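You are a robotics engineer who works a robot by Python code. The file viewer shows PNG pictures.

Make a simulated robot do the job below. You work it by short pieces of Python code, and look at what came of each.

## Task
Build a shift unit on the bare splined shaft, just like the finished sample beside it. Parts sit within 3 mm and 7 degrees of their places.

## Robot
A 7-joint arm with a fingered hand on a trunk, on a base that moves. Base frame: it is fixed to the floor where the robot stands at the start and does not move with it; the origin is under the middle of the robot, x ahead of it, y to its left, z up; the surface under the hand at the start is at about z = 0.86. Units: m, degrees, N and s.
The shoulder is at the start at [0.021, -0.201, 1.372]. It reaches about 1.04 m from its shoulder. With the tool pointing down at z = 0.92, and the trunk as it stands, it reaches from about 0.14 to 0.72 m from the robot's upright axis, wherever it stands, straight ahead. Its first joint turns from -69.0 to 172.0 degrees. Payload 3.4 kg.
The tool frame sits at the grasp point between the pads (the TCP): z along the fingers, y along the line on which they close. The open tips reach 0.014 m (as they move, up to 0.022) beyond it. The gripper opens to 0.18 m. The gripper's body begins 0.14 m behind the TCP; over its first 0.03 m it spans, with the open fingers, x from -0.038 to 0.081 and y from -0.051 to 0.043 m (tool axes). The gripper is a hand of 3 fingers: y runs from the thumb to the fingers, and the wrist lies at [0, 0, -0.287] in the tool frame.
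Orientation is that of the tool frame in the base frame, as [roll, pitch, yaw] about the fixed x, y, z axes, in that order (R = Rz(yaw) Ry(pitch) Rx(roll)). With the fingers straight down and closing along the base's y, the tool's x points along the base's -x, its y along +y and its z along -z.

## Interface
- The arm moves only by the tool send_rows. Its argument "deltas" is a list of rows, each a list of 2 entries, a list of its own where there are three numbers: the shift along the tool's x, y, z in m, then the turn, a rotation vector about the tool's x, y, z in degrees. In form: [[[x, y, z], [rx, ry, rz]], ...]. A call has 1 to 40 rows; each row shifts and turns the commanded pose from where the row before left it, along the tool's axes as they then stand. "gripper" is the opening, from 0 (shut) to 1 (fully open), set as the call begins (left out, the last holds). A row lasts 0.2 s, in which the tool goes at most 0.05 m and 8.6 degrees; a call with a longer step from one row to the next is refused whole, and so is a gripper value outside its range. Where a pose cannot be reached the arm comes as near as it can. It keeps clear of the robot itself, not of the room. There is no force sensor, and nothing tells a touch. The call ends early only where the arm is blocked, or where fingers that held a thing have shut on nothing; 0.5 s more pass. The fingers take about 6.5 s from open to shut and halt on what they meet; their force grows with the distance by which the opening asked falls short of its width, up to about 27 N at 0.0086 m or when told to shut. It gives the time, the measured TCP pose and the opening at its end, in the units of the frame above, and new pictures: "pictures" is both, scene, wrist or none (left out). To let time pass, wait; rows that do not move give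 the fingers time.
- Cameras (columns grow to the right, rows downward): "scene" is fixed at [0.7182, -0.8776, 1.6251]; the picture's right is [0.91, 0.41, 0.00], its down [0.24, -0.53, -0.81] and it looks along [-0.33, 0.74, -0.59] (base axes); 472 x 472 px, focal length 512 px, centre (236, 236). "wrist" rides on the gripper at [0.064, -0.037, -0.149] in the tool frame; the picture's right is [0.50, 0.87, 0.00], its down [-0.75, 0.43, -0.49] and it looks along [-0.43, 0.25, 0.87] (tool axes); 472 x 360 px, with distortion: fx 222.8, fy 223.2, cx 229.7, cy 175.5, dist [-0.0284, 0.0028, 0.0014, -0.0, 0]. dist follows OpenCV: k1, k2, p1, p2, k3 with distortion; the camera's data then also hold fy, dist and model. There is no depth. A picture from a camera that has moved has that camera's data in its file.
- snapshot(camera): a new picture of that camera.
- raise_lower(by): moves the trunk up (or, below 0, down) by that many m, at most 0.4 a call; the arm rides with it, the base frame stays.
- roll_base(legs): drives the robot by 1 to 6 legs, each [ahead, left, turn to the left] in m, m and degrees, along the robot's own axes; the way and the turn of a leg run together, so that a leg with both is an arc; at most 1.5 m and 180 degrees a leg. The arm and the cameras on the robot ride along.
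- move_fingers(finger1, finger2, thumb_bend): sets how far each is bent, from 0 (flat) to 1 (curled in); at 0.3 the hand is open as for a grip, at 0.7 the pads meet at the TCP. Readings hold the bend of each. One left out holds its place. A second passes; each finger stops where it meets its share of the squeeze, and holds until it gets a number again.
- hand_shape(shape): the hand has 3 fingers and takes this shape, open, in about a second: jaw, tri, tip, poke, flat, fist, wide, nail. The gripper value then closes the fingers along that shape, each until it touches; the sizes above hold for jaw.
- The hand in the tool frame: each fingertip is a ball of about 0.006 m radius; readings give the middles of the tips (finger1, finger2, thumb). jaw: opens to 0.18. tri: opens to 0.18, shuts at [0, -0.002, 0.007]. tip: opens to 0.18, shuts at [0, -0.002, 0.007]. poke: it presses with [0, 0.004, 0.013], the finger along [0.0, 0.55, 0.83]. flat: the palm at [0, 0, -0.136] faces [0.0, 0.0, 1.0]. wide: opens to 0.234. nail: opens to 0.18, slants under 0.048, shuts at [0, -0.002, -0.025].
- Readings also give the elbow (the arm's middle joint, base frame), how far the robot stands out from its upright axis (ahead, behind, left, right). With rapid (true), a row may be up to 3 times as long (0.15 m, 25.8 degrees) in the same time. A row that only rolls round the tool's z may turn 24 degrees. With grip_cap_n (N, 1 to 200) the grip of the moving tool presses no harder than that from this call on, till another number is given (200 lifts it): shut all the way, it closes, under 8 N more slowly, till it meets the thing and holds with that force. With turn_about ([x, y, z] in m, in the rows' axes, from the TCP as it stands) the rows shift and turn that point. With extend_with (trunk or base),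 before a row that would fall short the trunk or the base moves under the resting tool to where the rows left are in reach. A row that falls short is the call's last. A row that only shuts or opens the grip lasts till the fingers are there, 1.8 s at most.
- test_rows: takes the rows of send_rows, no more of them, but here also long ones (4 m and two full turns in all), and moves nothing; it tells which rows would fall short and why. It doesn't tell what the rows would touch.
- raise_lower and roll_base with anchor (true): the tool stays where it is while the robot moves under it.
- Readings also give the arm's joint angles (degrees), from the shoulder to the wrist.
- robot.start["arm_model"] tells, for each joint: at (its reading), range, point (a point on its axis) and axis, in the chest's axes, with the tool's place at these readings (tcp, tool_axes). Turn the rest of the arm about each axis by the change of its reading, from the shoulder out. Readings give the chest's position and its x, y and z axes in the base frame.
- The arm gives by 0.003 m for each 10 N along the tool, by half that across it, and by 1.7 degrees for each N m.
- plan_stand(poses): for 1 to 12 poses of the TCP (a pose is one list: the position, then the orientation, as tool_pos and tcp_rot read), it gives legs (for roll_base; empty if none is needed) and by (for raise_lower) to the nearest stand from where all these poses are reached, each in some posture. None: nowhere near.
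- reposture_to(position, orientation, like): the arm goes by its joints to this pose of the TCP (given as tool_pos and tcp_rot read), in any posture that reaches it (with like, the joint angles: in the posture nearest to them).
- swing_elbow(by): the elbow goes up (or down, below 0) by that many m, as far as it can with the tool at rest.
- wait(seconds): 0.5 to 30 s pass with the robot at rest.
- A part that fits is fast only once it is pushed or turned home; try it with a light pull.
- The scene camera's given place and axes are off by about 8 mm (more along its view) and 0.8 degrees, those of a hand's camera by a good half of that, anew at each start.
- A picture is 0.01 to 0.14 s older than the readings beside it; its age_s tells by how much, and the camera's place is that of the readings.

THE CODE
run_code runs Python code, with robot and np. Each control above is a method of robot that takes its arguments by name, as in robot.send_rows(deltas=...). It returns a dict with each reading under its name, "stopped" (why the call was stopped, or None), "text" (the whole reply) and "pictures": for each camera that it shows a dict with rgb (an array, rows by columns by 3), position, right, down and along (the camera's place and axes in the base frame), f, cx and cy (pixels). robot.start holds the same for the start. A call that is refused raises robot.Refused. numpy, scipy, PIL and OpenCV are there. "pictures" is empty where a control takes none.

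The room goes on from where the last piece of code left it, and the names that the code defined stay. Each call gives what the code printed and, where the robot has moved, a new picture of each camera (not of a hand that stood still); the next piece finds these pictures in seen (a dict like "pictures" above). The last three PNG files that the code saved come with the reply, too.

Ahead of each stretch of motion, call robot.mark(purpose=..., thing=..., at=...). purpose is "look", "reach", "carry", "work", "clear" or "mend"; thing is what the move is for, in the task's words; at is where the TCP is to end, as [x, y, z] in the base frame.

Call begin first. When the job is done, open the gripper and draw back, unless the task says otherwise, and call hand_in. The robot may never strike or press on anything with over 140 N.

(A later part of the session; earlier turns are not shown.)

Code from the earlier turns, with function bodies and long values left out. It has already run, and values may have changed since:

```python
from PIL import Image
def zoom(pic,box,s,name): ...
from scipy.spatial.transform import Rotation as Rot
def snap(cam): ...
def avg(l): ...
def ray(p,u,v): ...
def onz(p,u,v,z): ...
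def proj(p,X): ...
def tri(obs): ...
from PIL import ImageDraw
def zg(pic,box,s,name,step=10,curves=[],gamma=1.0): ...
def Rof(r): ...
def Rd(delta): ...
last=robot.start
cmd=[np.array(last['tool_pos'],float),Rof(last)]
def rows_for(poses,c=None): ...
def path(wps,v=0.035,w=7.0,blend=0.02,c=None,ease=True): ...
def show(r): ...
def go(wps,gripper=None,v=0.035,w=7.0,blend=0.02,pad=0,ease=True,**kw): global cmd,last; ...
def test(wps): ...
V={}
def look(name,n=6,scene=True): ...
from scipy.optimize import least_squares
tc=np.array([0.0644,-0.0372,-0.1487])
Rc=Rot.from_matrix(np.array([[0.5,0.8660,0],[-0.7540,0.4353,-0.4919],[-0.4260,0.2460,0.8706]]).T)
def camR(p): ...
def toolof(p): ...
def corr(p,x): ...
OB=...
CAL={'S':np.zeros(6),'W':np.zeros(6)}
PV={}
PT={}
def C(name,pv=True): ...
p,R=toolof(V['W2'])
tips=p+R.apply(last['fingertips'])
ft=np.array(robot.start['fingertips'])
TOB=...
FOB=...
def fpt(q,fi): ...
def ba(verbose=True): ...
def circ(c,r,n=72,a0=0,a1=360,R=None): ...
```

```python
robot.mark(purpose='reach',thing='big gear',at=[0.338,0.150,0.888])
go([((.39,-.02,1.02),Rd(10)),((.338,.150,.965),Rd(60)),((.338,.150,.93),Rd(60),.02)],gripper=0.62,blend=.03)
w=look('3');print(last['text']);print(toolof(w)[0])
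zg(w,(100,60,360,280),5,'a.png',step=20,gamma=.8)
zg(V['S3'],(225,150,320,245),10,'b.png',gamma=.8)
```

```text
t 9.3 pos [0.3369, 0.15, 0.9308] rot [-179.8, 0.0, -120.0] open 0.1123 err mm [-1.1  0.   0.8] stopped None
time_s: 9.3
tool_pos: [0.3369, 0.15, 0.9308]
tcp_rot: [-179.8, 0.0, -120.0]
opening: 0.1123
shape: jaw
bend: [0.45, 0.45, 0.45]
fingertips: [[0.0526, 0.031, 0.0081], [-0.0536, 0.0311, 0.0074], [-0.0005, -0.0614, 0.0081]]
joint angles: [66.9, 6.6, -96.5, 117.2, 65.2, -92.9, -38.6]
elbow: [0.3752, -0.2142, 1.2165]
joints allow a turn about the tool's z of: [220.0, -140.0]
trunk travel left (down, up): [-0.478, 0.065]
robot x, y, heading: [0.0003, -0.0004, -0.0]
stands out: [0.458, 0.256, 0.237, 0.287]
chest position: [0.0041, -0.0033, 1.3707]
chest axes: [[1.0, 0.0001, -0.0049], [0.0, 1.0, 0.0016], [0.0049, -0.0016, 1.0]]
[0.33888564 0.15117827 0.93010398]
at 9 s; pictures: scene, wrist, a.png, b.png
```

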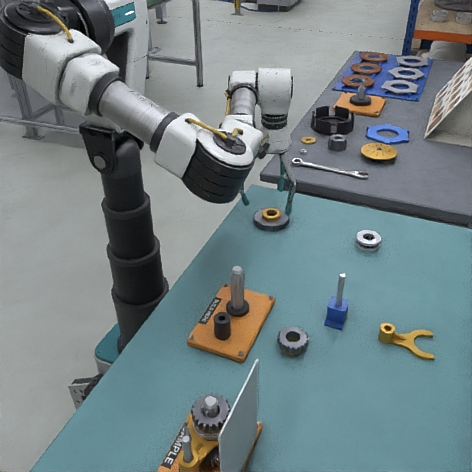

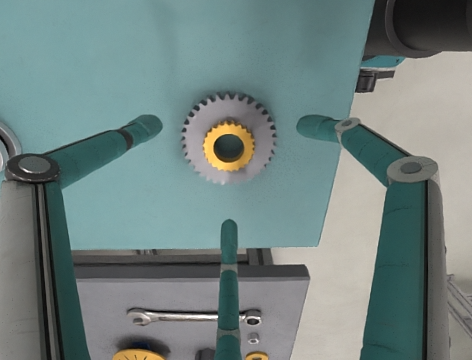

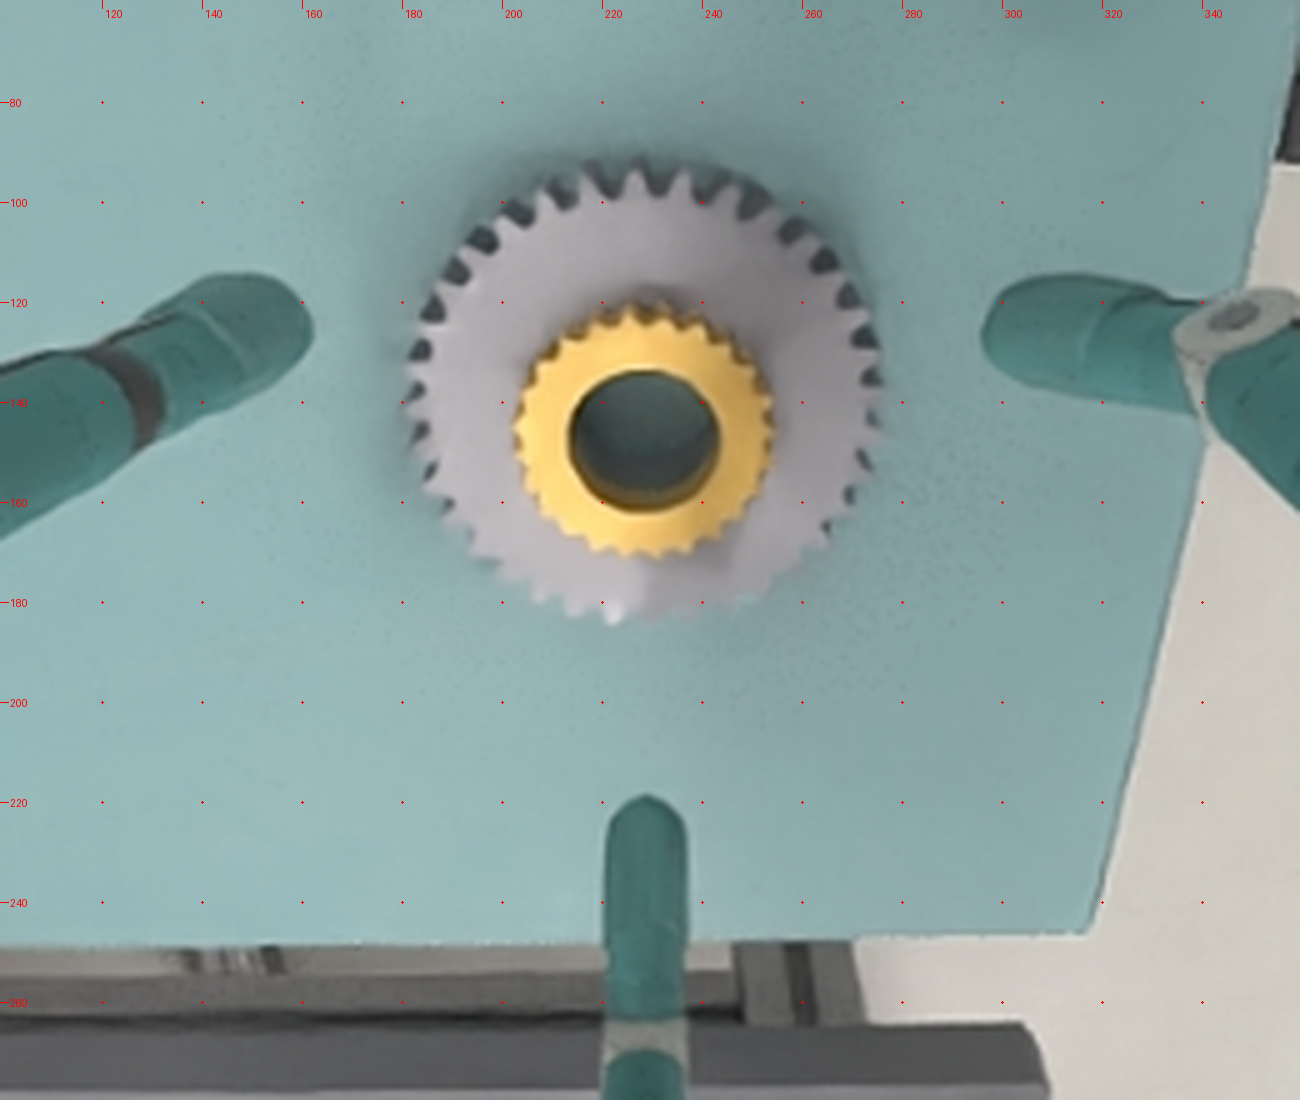

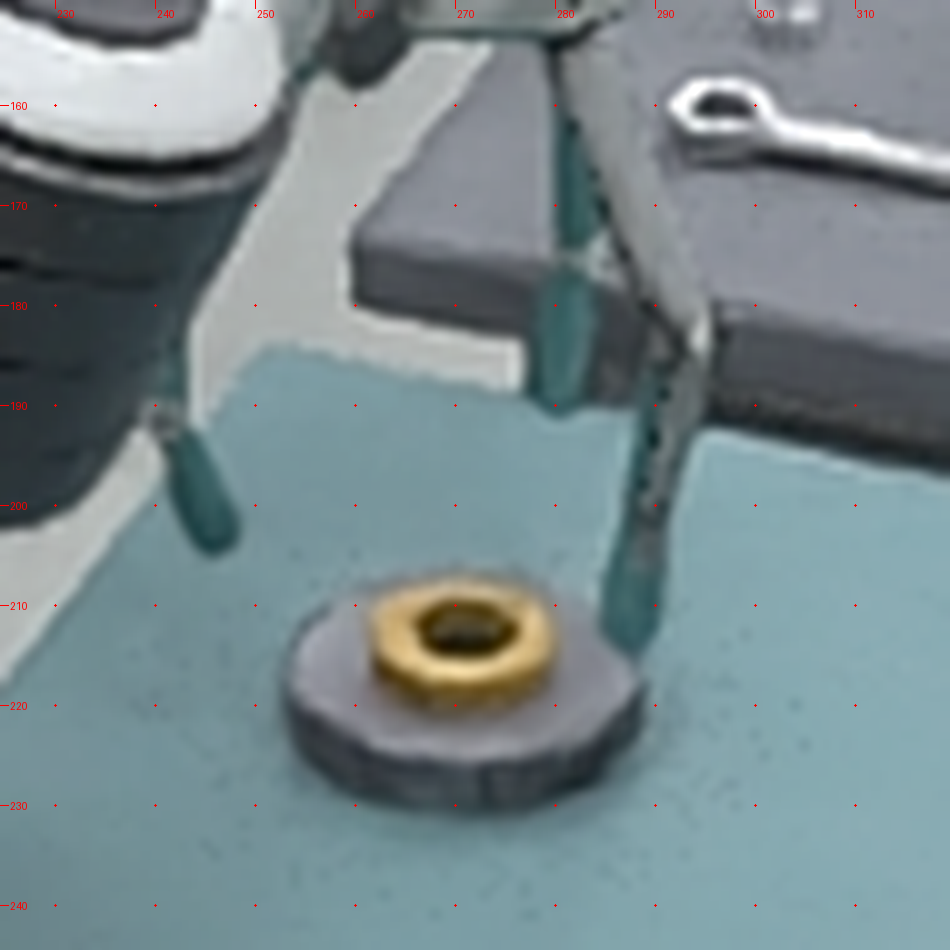

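```python
from scipy.ndimage import map_coordinates,gaussian_filter1d,gaussian_filter
def samp(p,X):
    uv=proj(p,X);im=p['rgb'].astype(float)
    return np.stack([map_coordinates(im[...,k],[uv[:,1],uv[:,0]],order=3,mode='nearest') for k in range(3)],-1)
def fitc(p,c,r,win=.002,ang=None,fixr=False,R=None,it=2):
    c=np.array(c,float);ang=np.radians(np.arange(0,360,5) if ang is None else np.array(ang))
    R=R or Rot.identity()
    for i in range(it):
        rr=r+np.linspace(-win,win,41);E=np.stack([np.cos(ang),np.sin(ang),0*ang],1)
        X=c+R.apply((E[:,None]*rr[None,:,None]).reshape(-1,3))
        I=samp(p,X).reshape(len(ang),41,3);g=np.linalg.norm(gaussian_filter1d(I,1.5,axis=1,order=1),axis=2)
        k=g.argmax(1);Q=E[:,:2]*rr[k][:,None];ok=(k>1)&(k<39)
        s=least_squares(lambda x:np.linalg.norm(Q[ok]-x[:2],axis=1)-(r if fixr else x[2]),[0,0,r],loss='cauchy',f_scale=.0003,x_scale=.001,gtol=1e-14)
        c=c+R.apply([s.x[0],s.x[1],0]);r=r if fixr else s.x[2]
    return c,r,np.median(abs(s.fun))
def rect(p,c,half,name=None,n=900,gamma=.8,circles=[],R=None):
    """top view at height c[2]: x right, y up"""
    g=np.linspace(-half,half,n);X,Y=np.meshgrid(g,-g);P=np.stack([X.ravel(),Y.ravel(),0*X.ravel()],1)
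    I=samp(p,np.array(c)+(P if R is None else R.apply(P))).reshape(n,n,3)
    im=Image.fromarray((255*(np.clip(I,0,255)/255)**gamma).astype(np.uint8));d=ImageDraw.Draw(im);s=(n-1)/2/half;m=(n-1)/2
    for r in circles:d.ellipse([m-r*s,m-r*s,m+r*s,m+r*s],outline=(0,255,0))
    for i in range(-int(half*100),int(half*100)+1):
        for j in range(-int(half*100),int(half*100)+1): d.ellipse([m+i*s/100-1.5,m+j*s/100-1.5,m+i*s/100+1.5,m+j*s/100+1.5],fill='red' if i or j else 'blue')
    if name: im.save(name)
    return im
print([toolof(snap('wrist'))[0] for i in range(2)],toolof(seen['wrist'])[0],toolof(w)[1].as_euler('xyz',degrees=True))
c,r,e=fitc(C('W3'),onz(C('W3'),228.5,147.6,.886),.0128);print(c,r,e,proj(C('W3'),c))
OB['big']={'S0':(271.1,212.3),'W0':(460,251.5),'W3':tuple(proj(C('W3'),c)[0])}
OB['wr']={'S0':(296.5,160),'W3':(253.8,320.3)}
OB['corner']={'S0':(249.8,183.5),'W3':(317.3,246.5)}
ba(False);print({k:PT[k].round(4) for k in ('big','wr','corner','shaft','boss')})
b=PT['big'];cv=[circ(b,.0128),circ(b,.0222),circ(b-[0,0,.008],.0425),circ(b-[0,0,.022],.0425),circ(b-[0,0,.022],.0128)]
zg(C('W3'),(170,80,290,200),8,'a.png',curves=cv,gamma=.7);zg(C('S0'),(245,195,300,240),16,'b.png',curves=cv)
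```

```text
[array([0.33888564, 0.15117827, 0.93010398]), array([0.33888564, 0.15117827, 0.93010398])] [0.33888564 0.15117827 0.93010398] [-1.79842911e+02 -8.42947154e-02 -1.20044985e+02]
[0.33970088 0.15259624 0.886     ] 0.014135656279630943 8.239902466618786e-05 [[228.29206425 148.28055845]]
cost 31.73617005237802 108
S [-2.2  2.5  8. ] [-0.71 -0.67  0.11]
W [ 1.9 -6.1  1.9] [-0.6  -0.17 -0.18] sd [0.6 0.6 0.8] [0.13 0.09 0.1 ]
finger [ 0.0763  0.0085 -0.0807  0.0921  0.0074 -0.0321] [-0.3  0.6 -0.1  0.1 -0.7  1.2 -0.4  0.2 -0.9 -0.2  0.8  0.  -0.  -0.5
 -0.6 -0.   0.4  0.9 -0.4  1.5 -0.1 -0.3 -0.6 -1.1  0.6 -0.3  0.9  0.2
  0.  -0.1  0.2 -0.8 -0.7 -0.3 -0.6 -1. ]
{'big': array([0.3389, 0.1527, 0.8854]), 'wr': array([0.2958, 0.4798, 0.8675]), 'corner': array([0.2142, 0.3142, 0.8533]), 'shaft': array([ 0.3979, -0.1898,  0.9837]), 'boss': array([ 0.4001, -0.2649,  0.9206])}
at 9 s; pictures: a.png, b.png
```

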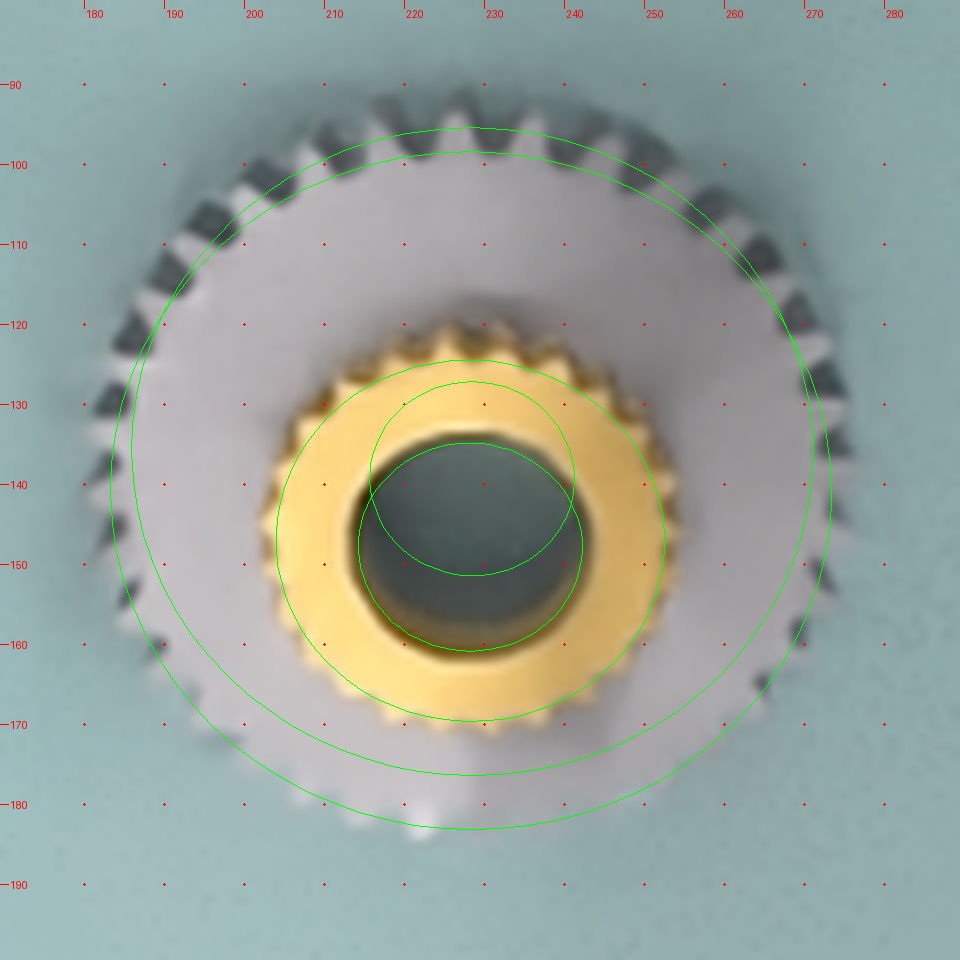

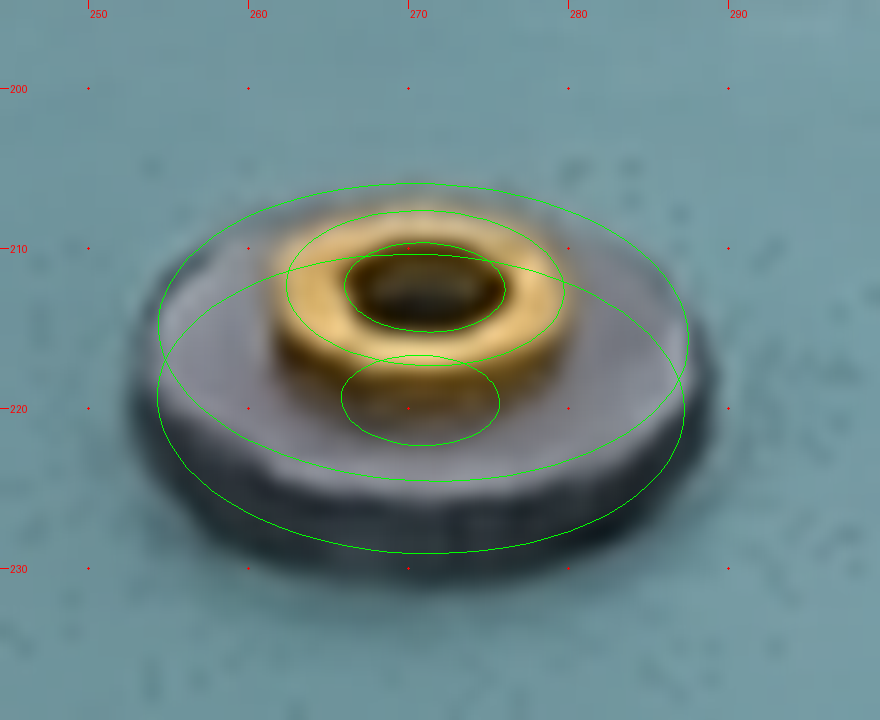

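```python
del OB['corner']
def dcmd(dx=0,dy=0,dz=0): return cmd[0]+[dx,dy,dz]
robot.mark(purpose='reach',thing='big gear',at=[0.339,0.152,0.879])
go([((.3385,.152,.895),Rd(60),.02),((.3385,.152,.8785),Rd(60),.008)])
def grip(g,n=1,**kw):
    global last
    last=robot.send_rows(deltas=[[[0,0,0],[0,0,0]]]*n,gripper=g,**kw);show(last);print(last['fingertips'])
grip(0.0)
w=look('4');print(toolof(w)[0])
zg(w,(100,60,360,280),5,'a.png',step=20,gamma=.8)
zg(V['S4'],(225,150,320,245),10,'b.png',gamma=.8)
```

```text
t 11.7 pos [0.3386, 0.1514, 0.8796] rot [-179.8, 0.0, -120.0] open 0.1123 err mm [ 0.1 -0.6  1.1] stopped None
t 13.4 pos [0.3391, 0.1509, 0.8787] rot [-179.8, -0.2, -120.2] open 0.0815 err mm [ 0.6 -1.1  0.2] stopped None
[[0.0422, 0.0243, 0.0076], [-0.0411, 0.0244, 0.0076], [-0.0005, -0.0471, 0.0062]]
[0.33881124 0.15267779 0.87730305]
at 13 s; pictures: scene, wrist, a.png, b.png
```

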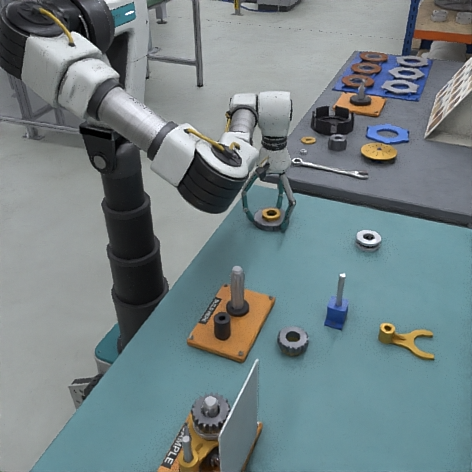

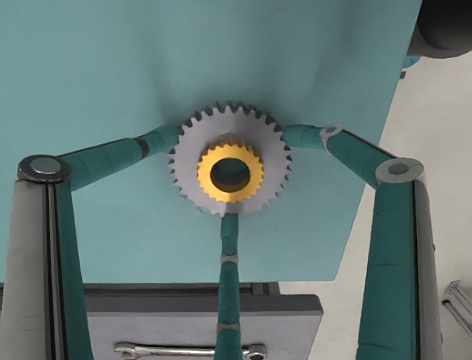

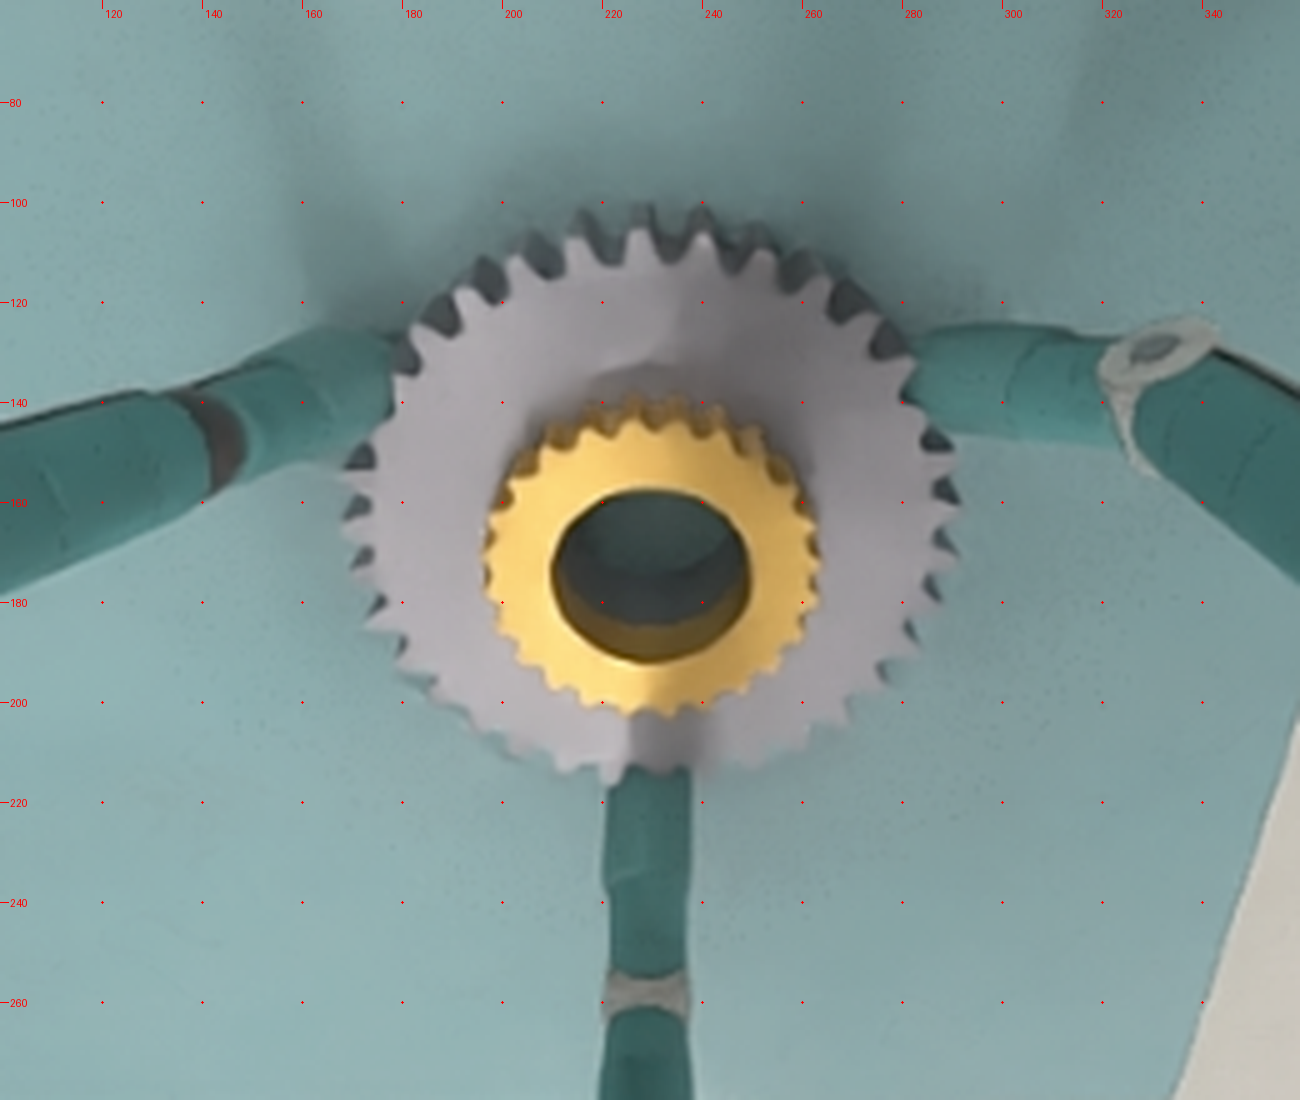

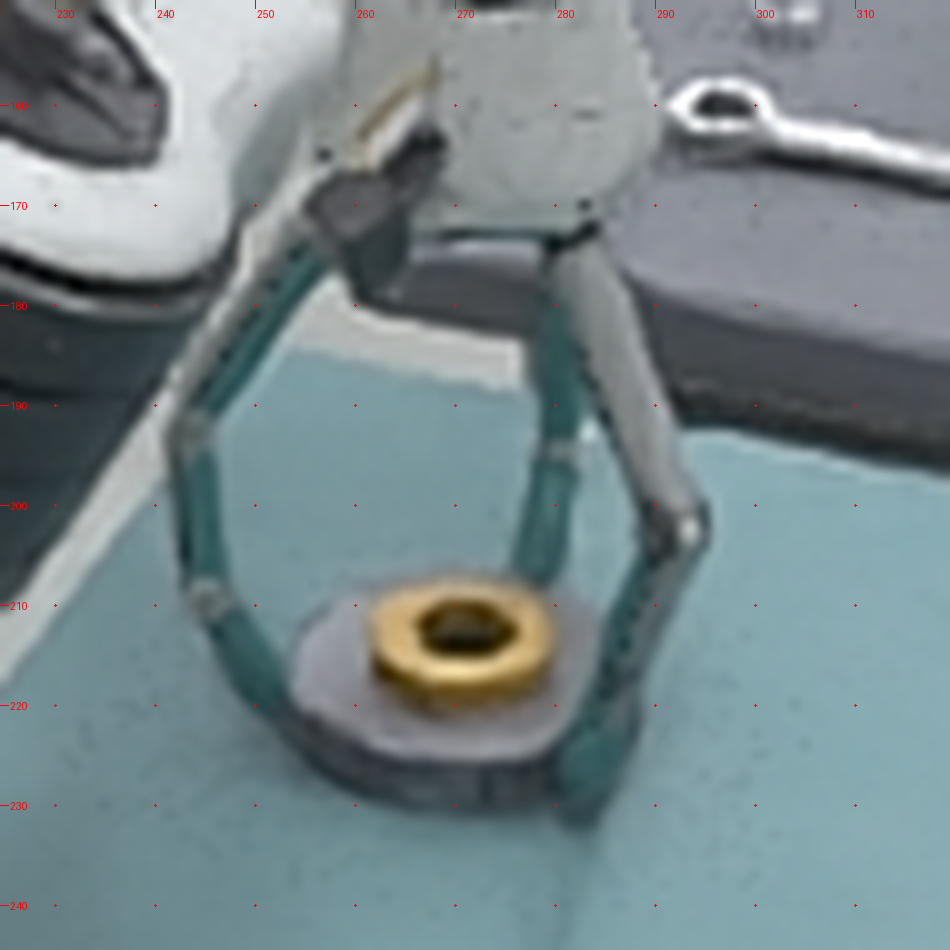

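```python
c,r,e=fitc(C('W4'),onz(C('W4'),230,175,.8854),.014);print(c,r,e,proj(C('W4'),c))
robot.mark(purpose='carry',thing='big gear',at=[0.398,-0.190,0.90])
go([((.339,.152,.92),Rd(60),.018),((.375,.04,1.03),Rd(60)),((.398,-.190,1.035),Rd(60),.03),((.398,-.190,1.012),Rd(60),.012)],blend=.03)
w=look('5');print(toolof(w)[0],last['fingertips'])
zg(w,(100,0,360,280),4,'a.png',step=20,gamma=.8)
zg(V['S5'],(190,210,285,305),10,'b.png',gamma=.8)
```

```text
[0.3373794 0.1525092 0.8854   ] 0.014220078186344066 9.009106776639107e-05 [[229.7572402  175.41401734]]
t 18.1 pos [0.3972, -0.1903, 1.0124] rot [-179.9, -0.2, -120.1] open 0.0816 err mm [-0.8 -0.3  0.4] stopped None
[ 0.39782733 -0.18852183  1.01175344] [[0.0412, 0.0249, 0.0064], [-0.0407, 0.0255, 0.0073], [0.0007, -0.0457, 0.006]]
at 18 s; pictures: scene, wrist, a.png, b.png
```

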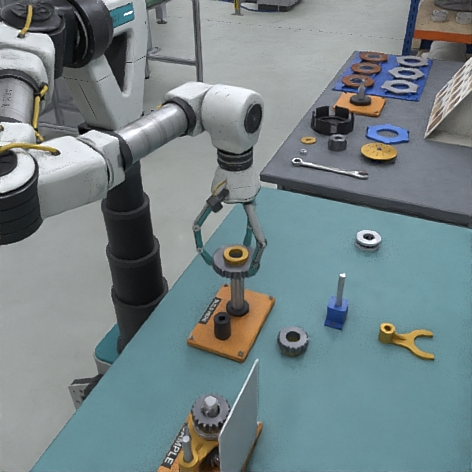

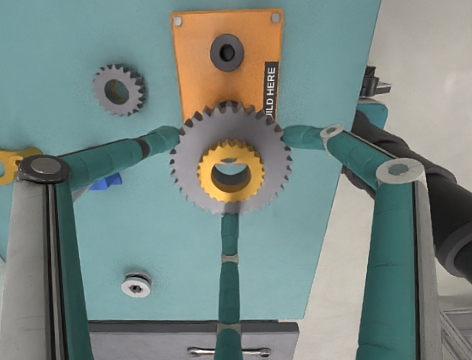

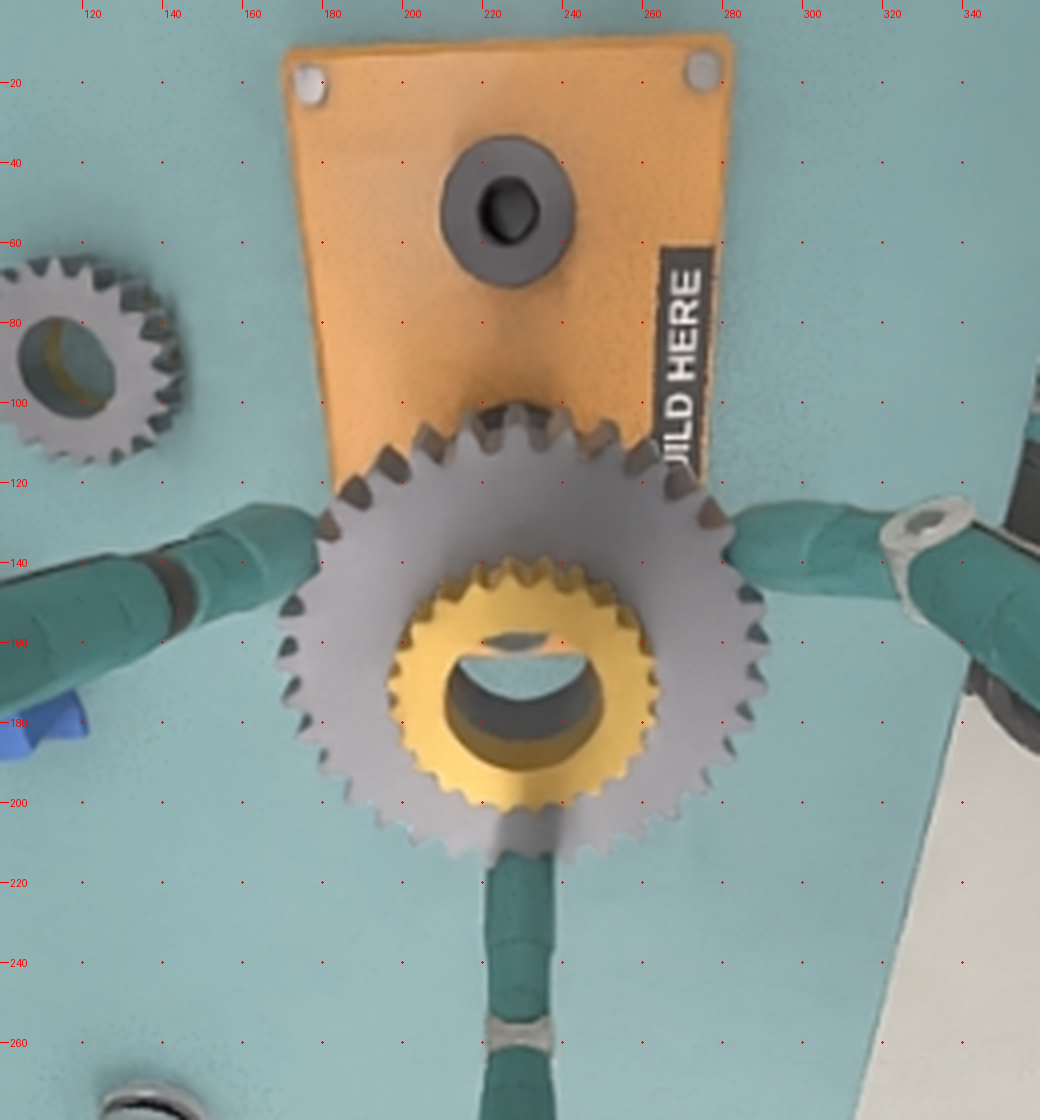

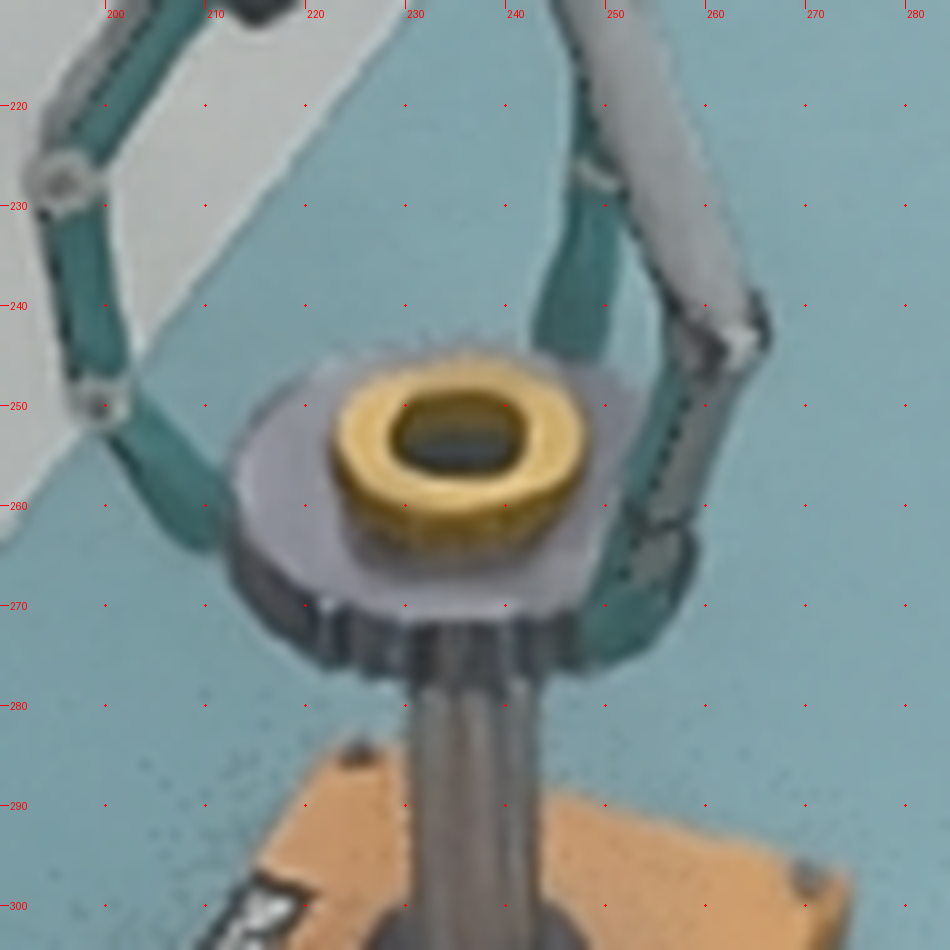

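```python
def fuse(w):
    if w.get('fused'): return
    p,R=toolof(w);w['raw']=(p,R)
    p=(p+np.array(w['r']['tool_pos'])+w['cmd'][0])/3;R=Rot.concatenate([R,Rof(w['r'])]).mean()
    w['position']=p+R.apply(tc);w['right'],w['down'],w['along']=(R*Rc).as_matrix().T;w['fused']=True
for k in V:
    if k[0]=='W': fuse(V[k]);print(k,((V[k]['raw'][0]-V[k]['cmd'][0])*1e3).round(1),((V[k]['r']['tool_pos']-V[k]['cmd'][0])*1e3).round(1))
_look=look
def look(name,n=6,scene=True):
    w=_look(name,n,scene);fuse(w);p,R=toolof(w);print('tool',p.round(4),R.as_euler('xyz',degrees=True).round(2));return w
def cpx(view,c,r,**kw):
    p=C(view);c,r,e=fitc(p,c,r,**kw);print(view,c.round(4),round(r,4),round(e,5));return tuple(proj(p,c)[0])
OB['s1']['W5']=(275.3,17);OB['s2']['W5']=(177,20.8);OB['l1']['W5']=(264.3,61.2);OB['l4']['W5']=(278.3,61)
OB['boss']['W5']=cpx('W5',onz(C('W5'),226.6,52.5,.9206),.016)
OB['boss']['W2']=cpx('W2',PT['boss'],.016)
OB['boss']['W1']=cpx('W1',PT['boss'],.016)
OB['sg']['W5']=cpx('W5',onz(C('W5'),116.2,91.3,.8875),.014)
OB['sg']['W2']=cpx('W2',PT['sg'],.014)
OB['sg']['W1']=cpx('W1',PT['sg'],.014)
OB['shaft']['W2']=cpx('W2',PT['shaft'],.008,win=.0012)
ba()
zg(C('W5'),(110,260,165,310),16,'a.png',gamma=.8)
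g=cpx('W5',onz(C('W5'),230.5,175,1.019),.0142)
s=cpx('S5',onz(C('S5'),235.4,252.7,1.019),.0142,win=.003)
print(tri([(C('W5'),*g),(C('S5'),*s)]))
```

```text
W0 [-0.3 -0.3 -0.1] [0. 0. 0.]
W1 [-1.5 -0.6  1.4] [-1.9 -0.7  1.3]
W2 [-0.5 -0.7  1.3] [ 0.  -0.8  3.2]
W3 [0.9 1.2 0.1] [-1.1  0.   0.8]
W4 [ 0.3  0.7 -1.2] [ 0.6 -1.1  0.2]
W5 [-0.2  1.5 -0.2] [-0.8 -0.3  0.4]
W5 [ 0.3998 -0.2644  0.9206] 0.016 0.0001
W2 [ 0.4011 -0.2649  0.9206] 0.0158 0.0002
W1 [ 0.4011 -0.2645  0.9206] 0.0158 0.00019
W5 [ 0.5284 -0.2248  0.8875] 0.0141 0.00011
W2 [ 0.5303 -0.225   0.8873] 0.014 0.00019
W1 [ 0.5303 -0.2253  0.8873] 0.0139 0.00019
W2 [ 0.3987 -0.1897  0.9837] 0.008 0.00012
cost 27.81686723159355 119
S [1.  2.9 6.1] [-0.68 -0.86  0.19]
W [ 1.5 -6.2  1.4] [-0.52 -0.16 -0.17] sd [0.5 0.6 0.8] [0.1  0.09 0.09]
finger [ 0.0764  0.0085 -0.0805  0.0922  0.0075 -0.0318] [-0.2  0.9  0.2  0.2 -0.2  1.5 -0.1  0.2 -0.8 -0.4  1.1 -0.1  0.4 -0.3
 -0.6  0.   0.8  0.8 -0.5  1.1 -0.1 -0.2 -0.7 -0.8  0.4 -0.7  0.8 -0.1
  0.2 -0.2  0.4 -0.8 -0.7  0.2 -0.5 -0.4]
s1 [ 0.3498 -0.2979  0.8772] {'S0': [0.4, 0.0], 'W0': [-0.1, -0.1], 'W1': [-0.1, 0.1], 'W2': [-0.2, -0.1], 'W5': [0.1, 0.2]}
s2 [ 0.4525 -0.2951  0.8771] {'S0': [0.0, 0.2], 'W0': [0.2, 0.1], 'W1': [0.2, 0.0], 'W2': [0.3, 0.1], 'W5': [0.1, -0.4]}
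s3 [ 0.4481 -0.1327  0.877 ] {'S0': [-0.1, -0.1], 'W0': [-0.0, -0.1], 'W2': [0.0, 0.1]}
s4 [ 0.3453 -0.1354  0.8772] {'S0': [0.3, -0.1], 'W0': [0.5, -0.2], 'W1': [-0.3, 0.0], 'W2': [0.0, -0.1]}
boss [ 0.4003 -0.2651  0.921 ] {'S0': [-0.0, -0.3], 'W0': [-0.1, 0.0], 'W1': [-0.0, -0.1], 'W2': [0.0, -0.1], 'W5': [-0.2, -0.0]}
shaft [ 0.398  -0.1899  0.9839] {'S0': [-0.1, -0.0], 'W0': [-0.1, 0.1], 'W2': [0.0, -0.0]}
sg [ 0.5294 -0.2253  0.8873] {'S0': [-0.2, 0.0], 'W0': [-0.2, 0.0], 'W1': [0.1, -0.2], 'W2': [-0.0, -0.0], 'W5': [-0.2, 0.1]}
smp [ 0.4858 -0.477   0.9819] {'S0': [-0.2, 0.4], 'W0': [0.4, 0.2], 'W1': [0.0, 0.1]}
smprail [ 0.4882 -0.5518  0.9968] {'S0': [0.1, -0.0], 'W0': [0.0, -0.1], 'W1': [-0.0, 0.0]}
rail [ 0.5859 -0.1147  0.9728] {'S0': [-0.0, 0.2], 'W0': [0.1, 0.2], 'W2': [0.0, -0.0]}
fork [ 0.6885 -0.133   0.8895] {'S0': [-0.0, -0.0], 'W0': [-0.1, -0.2], 'W1': [0.0, -0.0], 'W2': [0.0, 0.1]}
p1 [ 0.4376 -0.5851  0.8771] {'W0': [0.1, 0.0], 'W1': [-0.1, 0.0]}
p4 [ 0.433  -0.4226  0.8772] {'W0': [-0.4, -0.0], 'W1': [0.2, -0.1]}
p3 [ 0.5359 -0.42    0.877 ] {'W1': [0.1, 0.3], 'W2': [-0.1, -0.2]}
l1 [ 0.3582 -0.2563  0.8767] {'S0': [0.1, 0.3], 'W0': [-0.4, -0.0], 'W1': [0.3, 0.1], 'W2': [-0.1, -0.1], 'W5': [0.1, 0.0]}
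l2 [ 0.3555 -0.1763  0.8758] {'S0': [0.0, -0.2], 'W0': [-0.5, 0.0], 'W2': [0.0, -0.1]}
l3 [ 0.3403 -0.1766  0.8763] {'S0': [-0.3, 0.1], 'W0': [0.0, 0.1], 'W2': [0.1, 0.1]}
l4 [ 0.3425 -0.2567  0.8764] {'S0': [-0.0, -0.1], 'W0': [0.2, -0.4], 'W2': [0.0, 0.2], 'W5': [0.0, -0.0]}
sign1 [ 0.5472 -0.5646  1.0588] {'S0': [-0.1, 0.1], 'W0': [0.2, 0.2]}
sign2 [ 0.5427 -0.4365  1.0584] {'S0': [0.2, -0.4], 'W1': [-0.2, -0.2]}
big [0.3385 0.1514 0.8861] {'S0': [-0.0, 0.2], 'W0': [0.1, 0.1], 'W3': [0.0, 0.0]}
wr [0.2958 0.4749 0.8697] {'S0': [-0.0, -0.1], 'W3': [-0.0, -0.0]}
W5 [ 0.3962 -0.1892  1.019 ] 0.0143 0.00011
S5 [ 0.3957 -0.1886  1.019 ] 0.0138 0.00031
(array([ 0.396225  , -0.18983865,  1.02008237]), [array([-0.,  0.]), array([-0.,  0.])])
at 18 s; pictures: a.png
```

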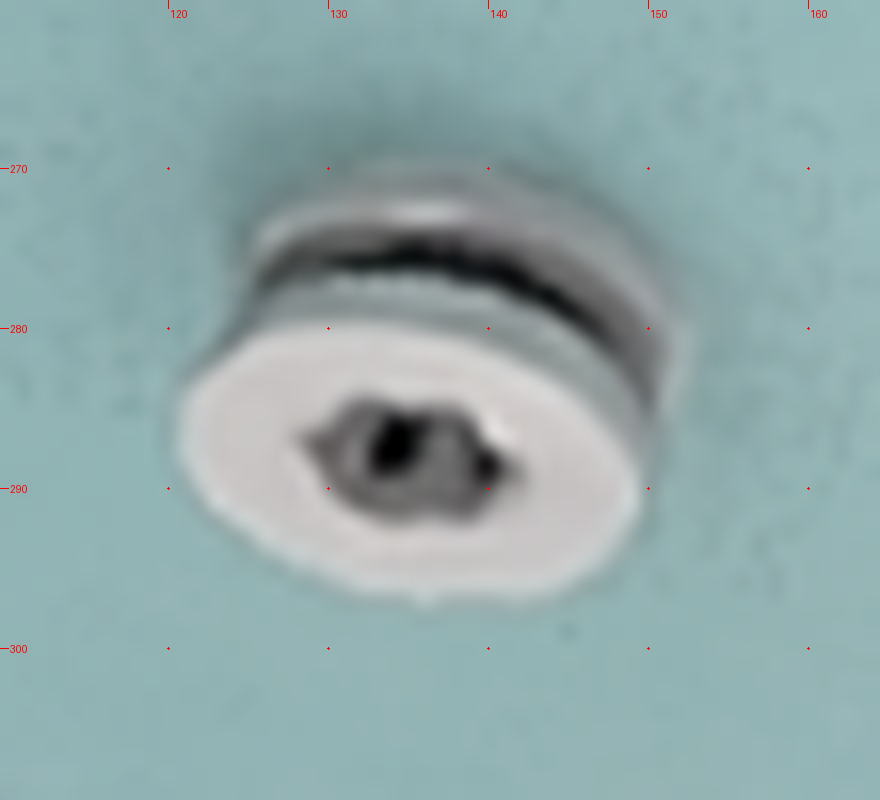

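```python
SH=PT['shaft'][:2].copy()
for z in (.882,.884,.886,.888):
    print(z,fitc(C('W2'),[*SH,z],.0245,ang=np.arange(60,300,5)))
cv=[circ([*SH,.8865],.0245),circ([*SH,.8765],.0245),circ([*SH,.984],.008),circ([*SH,.974],.0125),circ([*SH,.8865],.0125)]
zg(C('S0'),(205,260,265,325),14,'a.png',curves=cv,gamma=.6)
sm=PT['smp'][:2]
cv=[circ([*sm,.901],.046),circ([*sm,.962],.032),circ([*sm,.962],.014),circ([*sm,.937],.030),circ([*sm,.918],.030)]
zg(C('W1'),(140,145,230,235),11,'b.png',curves=cv,gamma=.7)
zg(C('S0'),(170,385,245,472),11,'c.png',curves=cv,gamma=.7)
print(tri([(C('S0'),368.3,236.2),(C('W5'),135.2,288.2)]))
```

```text
0.882 (array([ 0.39824428, -0.19031891,  0.882     ]), np.float64(0.02428948245874632), np.float64(0.00024935056749199325))
0.884 (array([ 0.39776089, -0.19028266,  0.884     ]), np.float64(0.02412899607096494), np.float64(0.000295738390199975))
0.886 (array([ 0.39727237, -0.19024221,  0.886     ]), np.float64(0.02395457206888607), np.float64(0.0002861455083552379))
0.888 (array([ 0.39683511, -0.19018423,  0.888     ]), np.float64(0.02378925521148662), np.float64(0.000279394994728668))
(array([0.58836964, 0.15105377, 0.8843255 ]), [array([-0. ,  0.3]), array([-0. ,  0.4])])
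at 18 s; pictures: a.png, b.png, c.png
```

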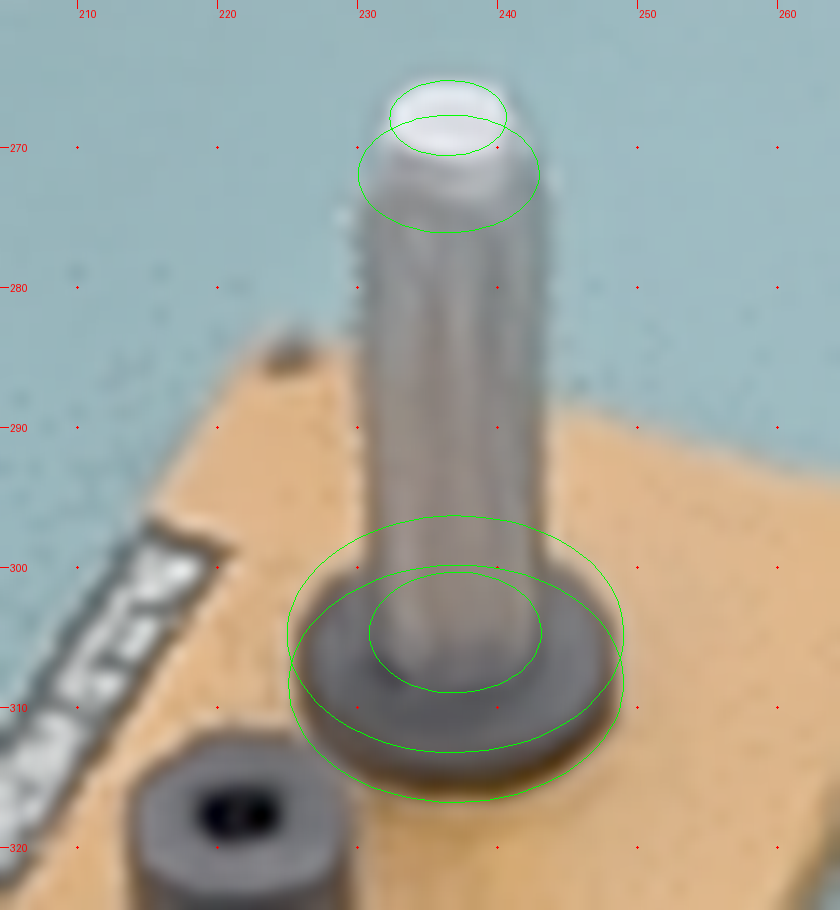

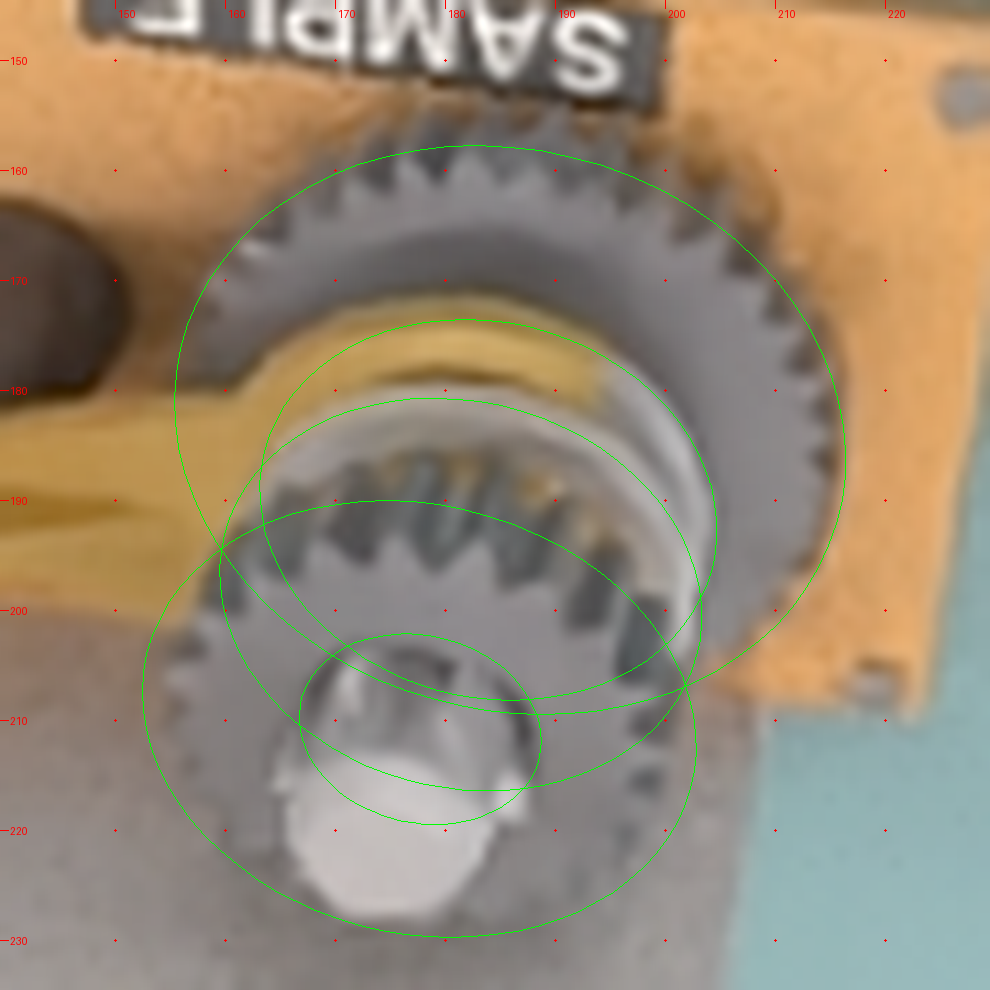

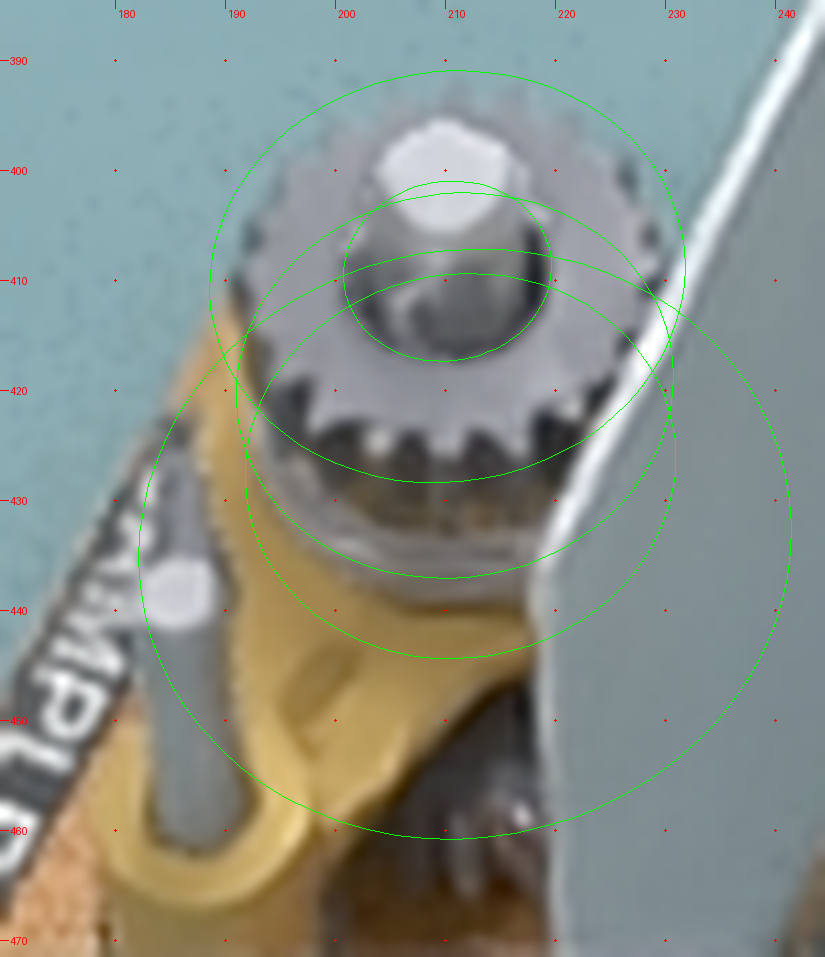

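```python
robot.mark(purpose='carry',thing='big gear',at=[0.3997,-0.190,0.902])
go([((.3997,-.190,1.006),Rd(60),.004),((.3997,-.190,.978),Rd(60),.006)],blend=.002)
w=look('6');print(last['fingertips'])
g=cpx('W6',onz(C('W6'),230.5,175,.986),.0142);print(g)
zg(w,(150,90,310,230),7,'a.png',step=20,gamma=.8)
zg(V['S6'],(190,220,285,315),10,'b.png',gamma=.8)
```

```text
t 20.3 pos [0.3993, -0.1888, 0.9812] rot [-179.8, -0.2, -120.1] open 0.0816 err mm [-0.4  1.2  3.2] stopped None
tool [ 0.3994 -0.189   0.9793] [-1.7980e+02 -1.2000e-01 -1.2005e+02]
[[0.0422, 0.0249, 0.007], [-0.0396, 0.0248, 0.0072], [0.0007, -0.0457, 0.006]]
W6 [ 0.398  -0.1887  0.986 ] 0.0143 0.0001
(np.float64(230.34915547752954), np.float64(175.34678219551137))
at 20 s; pictures: scene, wrist, a.png, b.png
```

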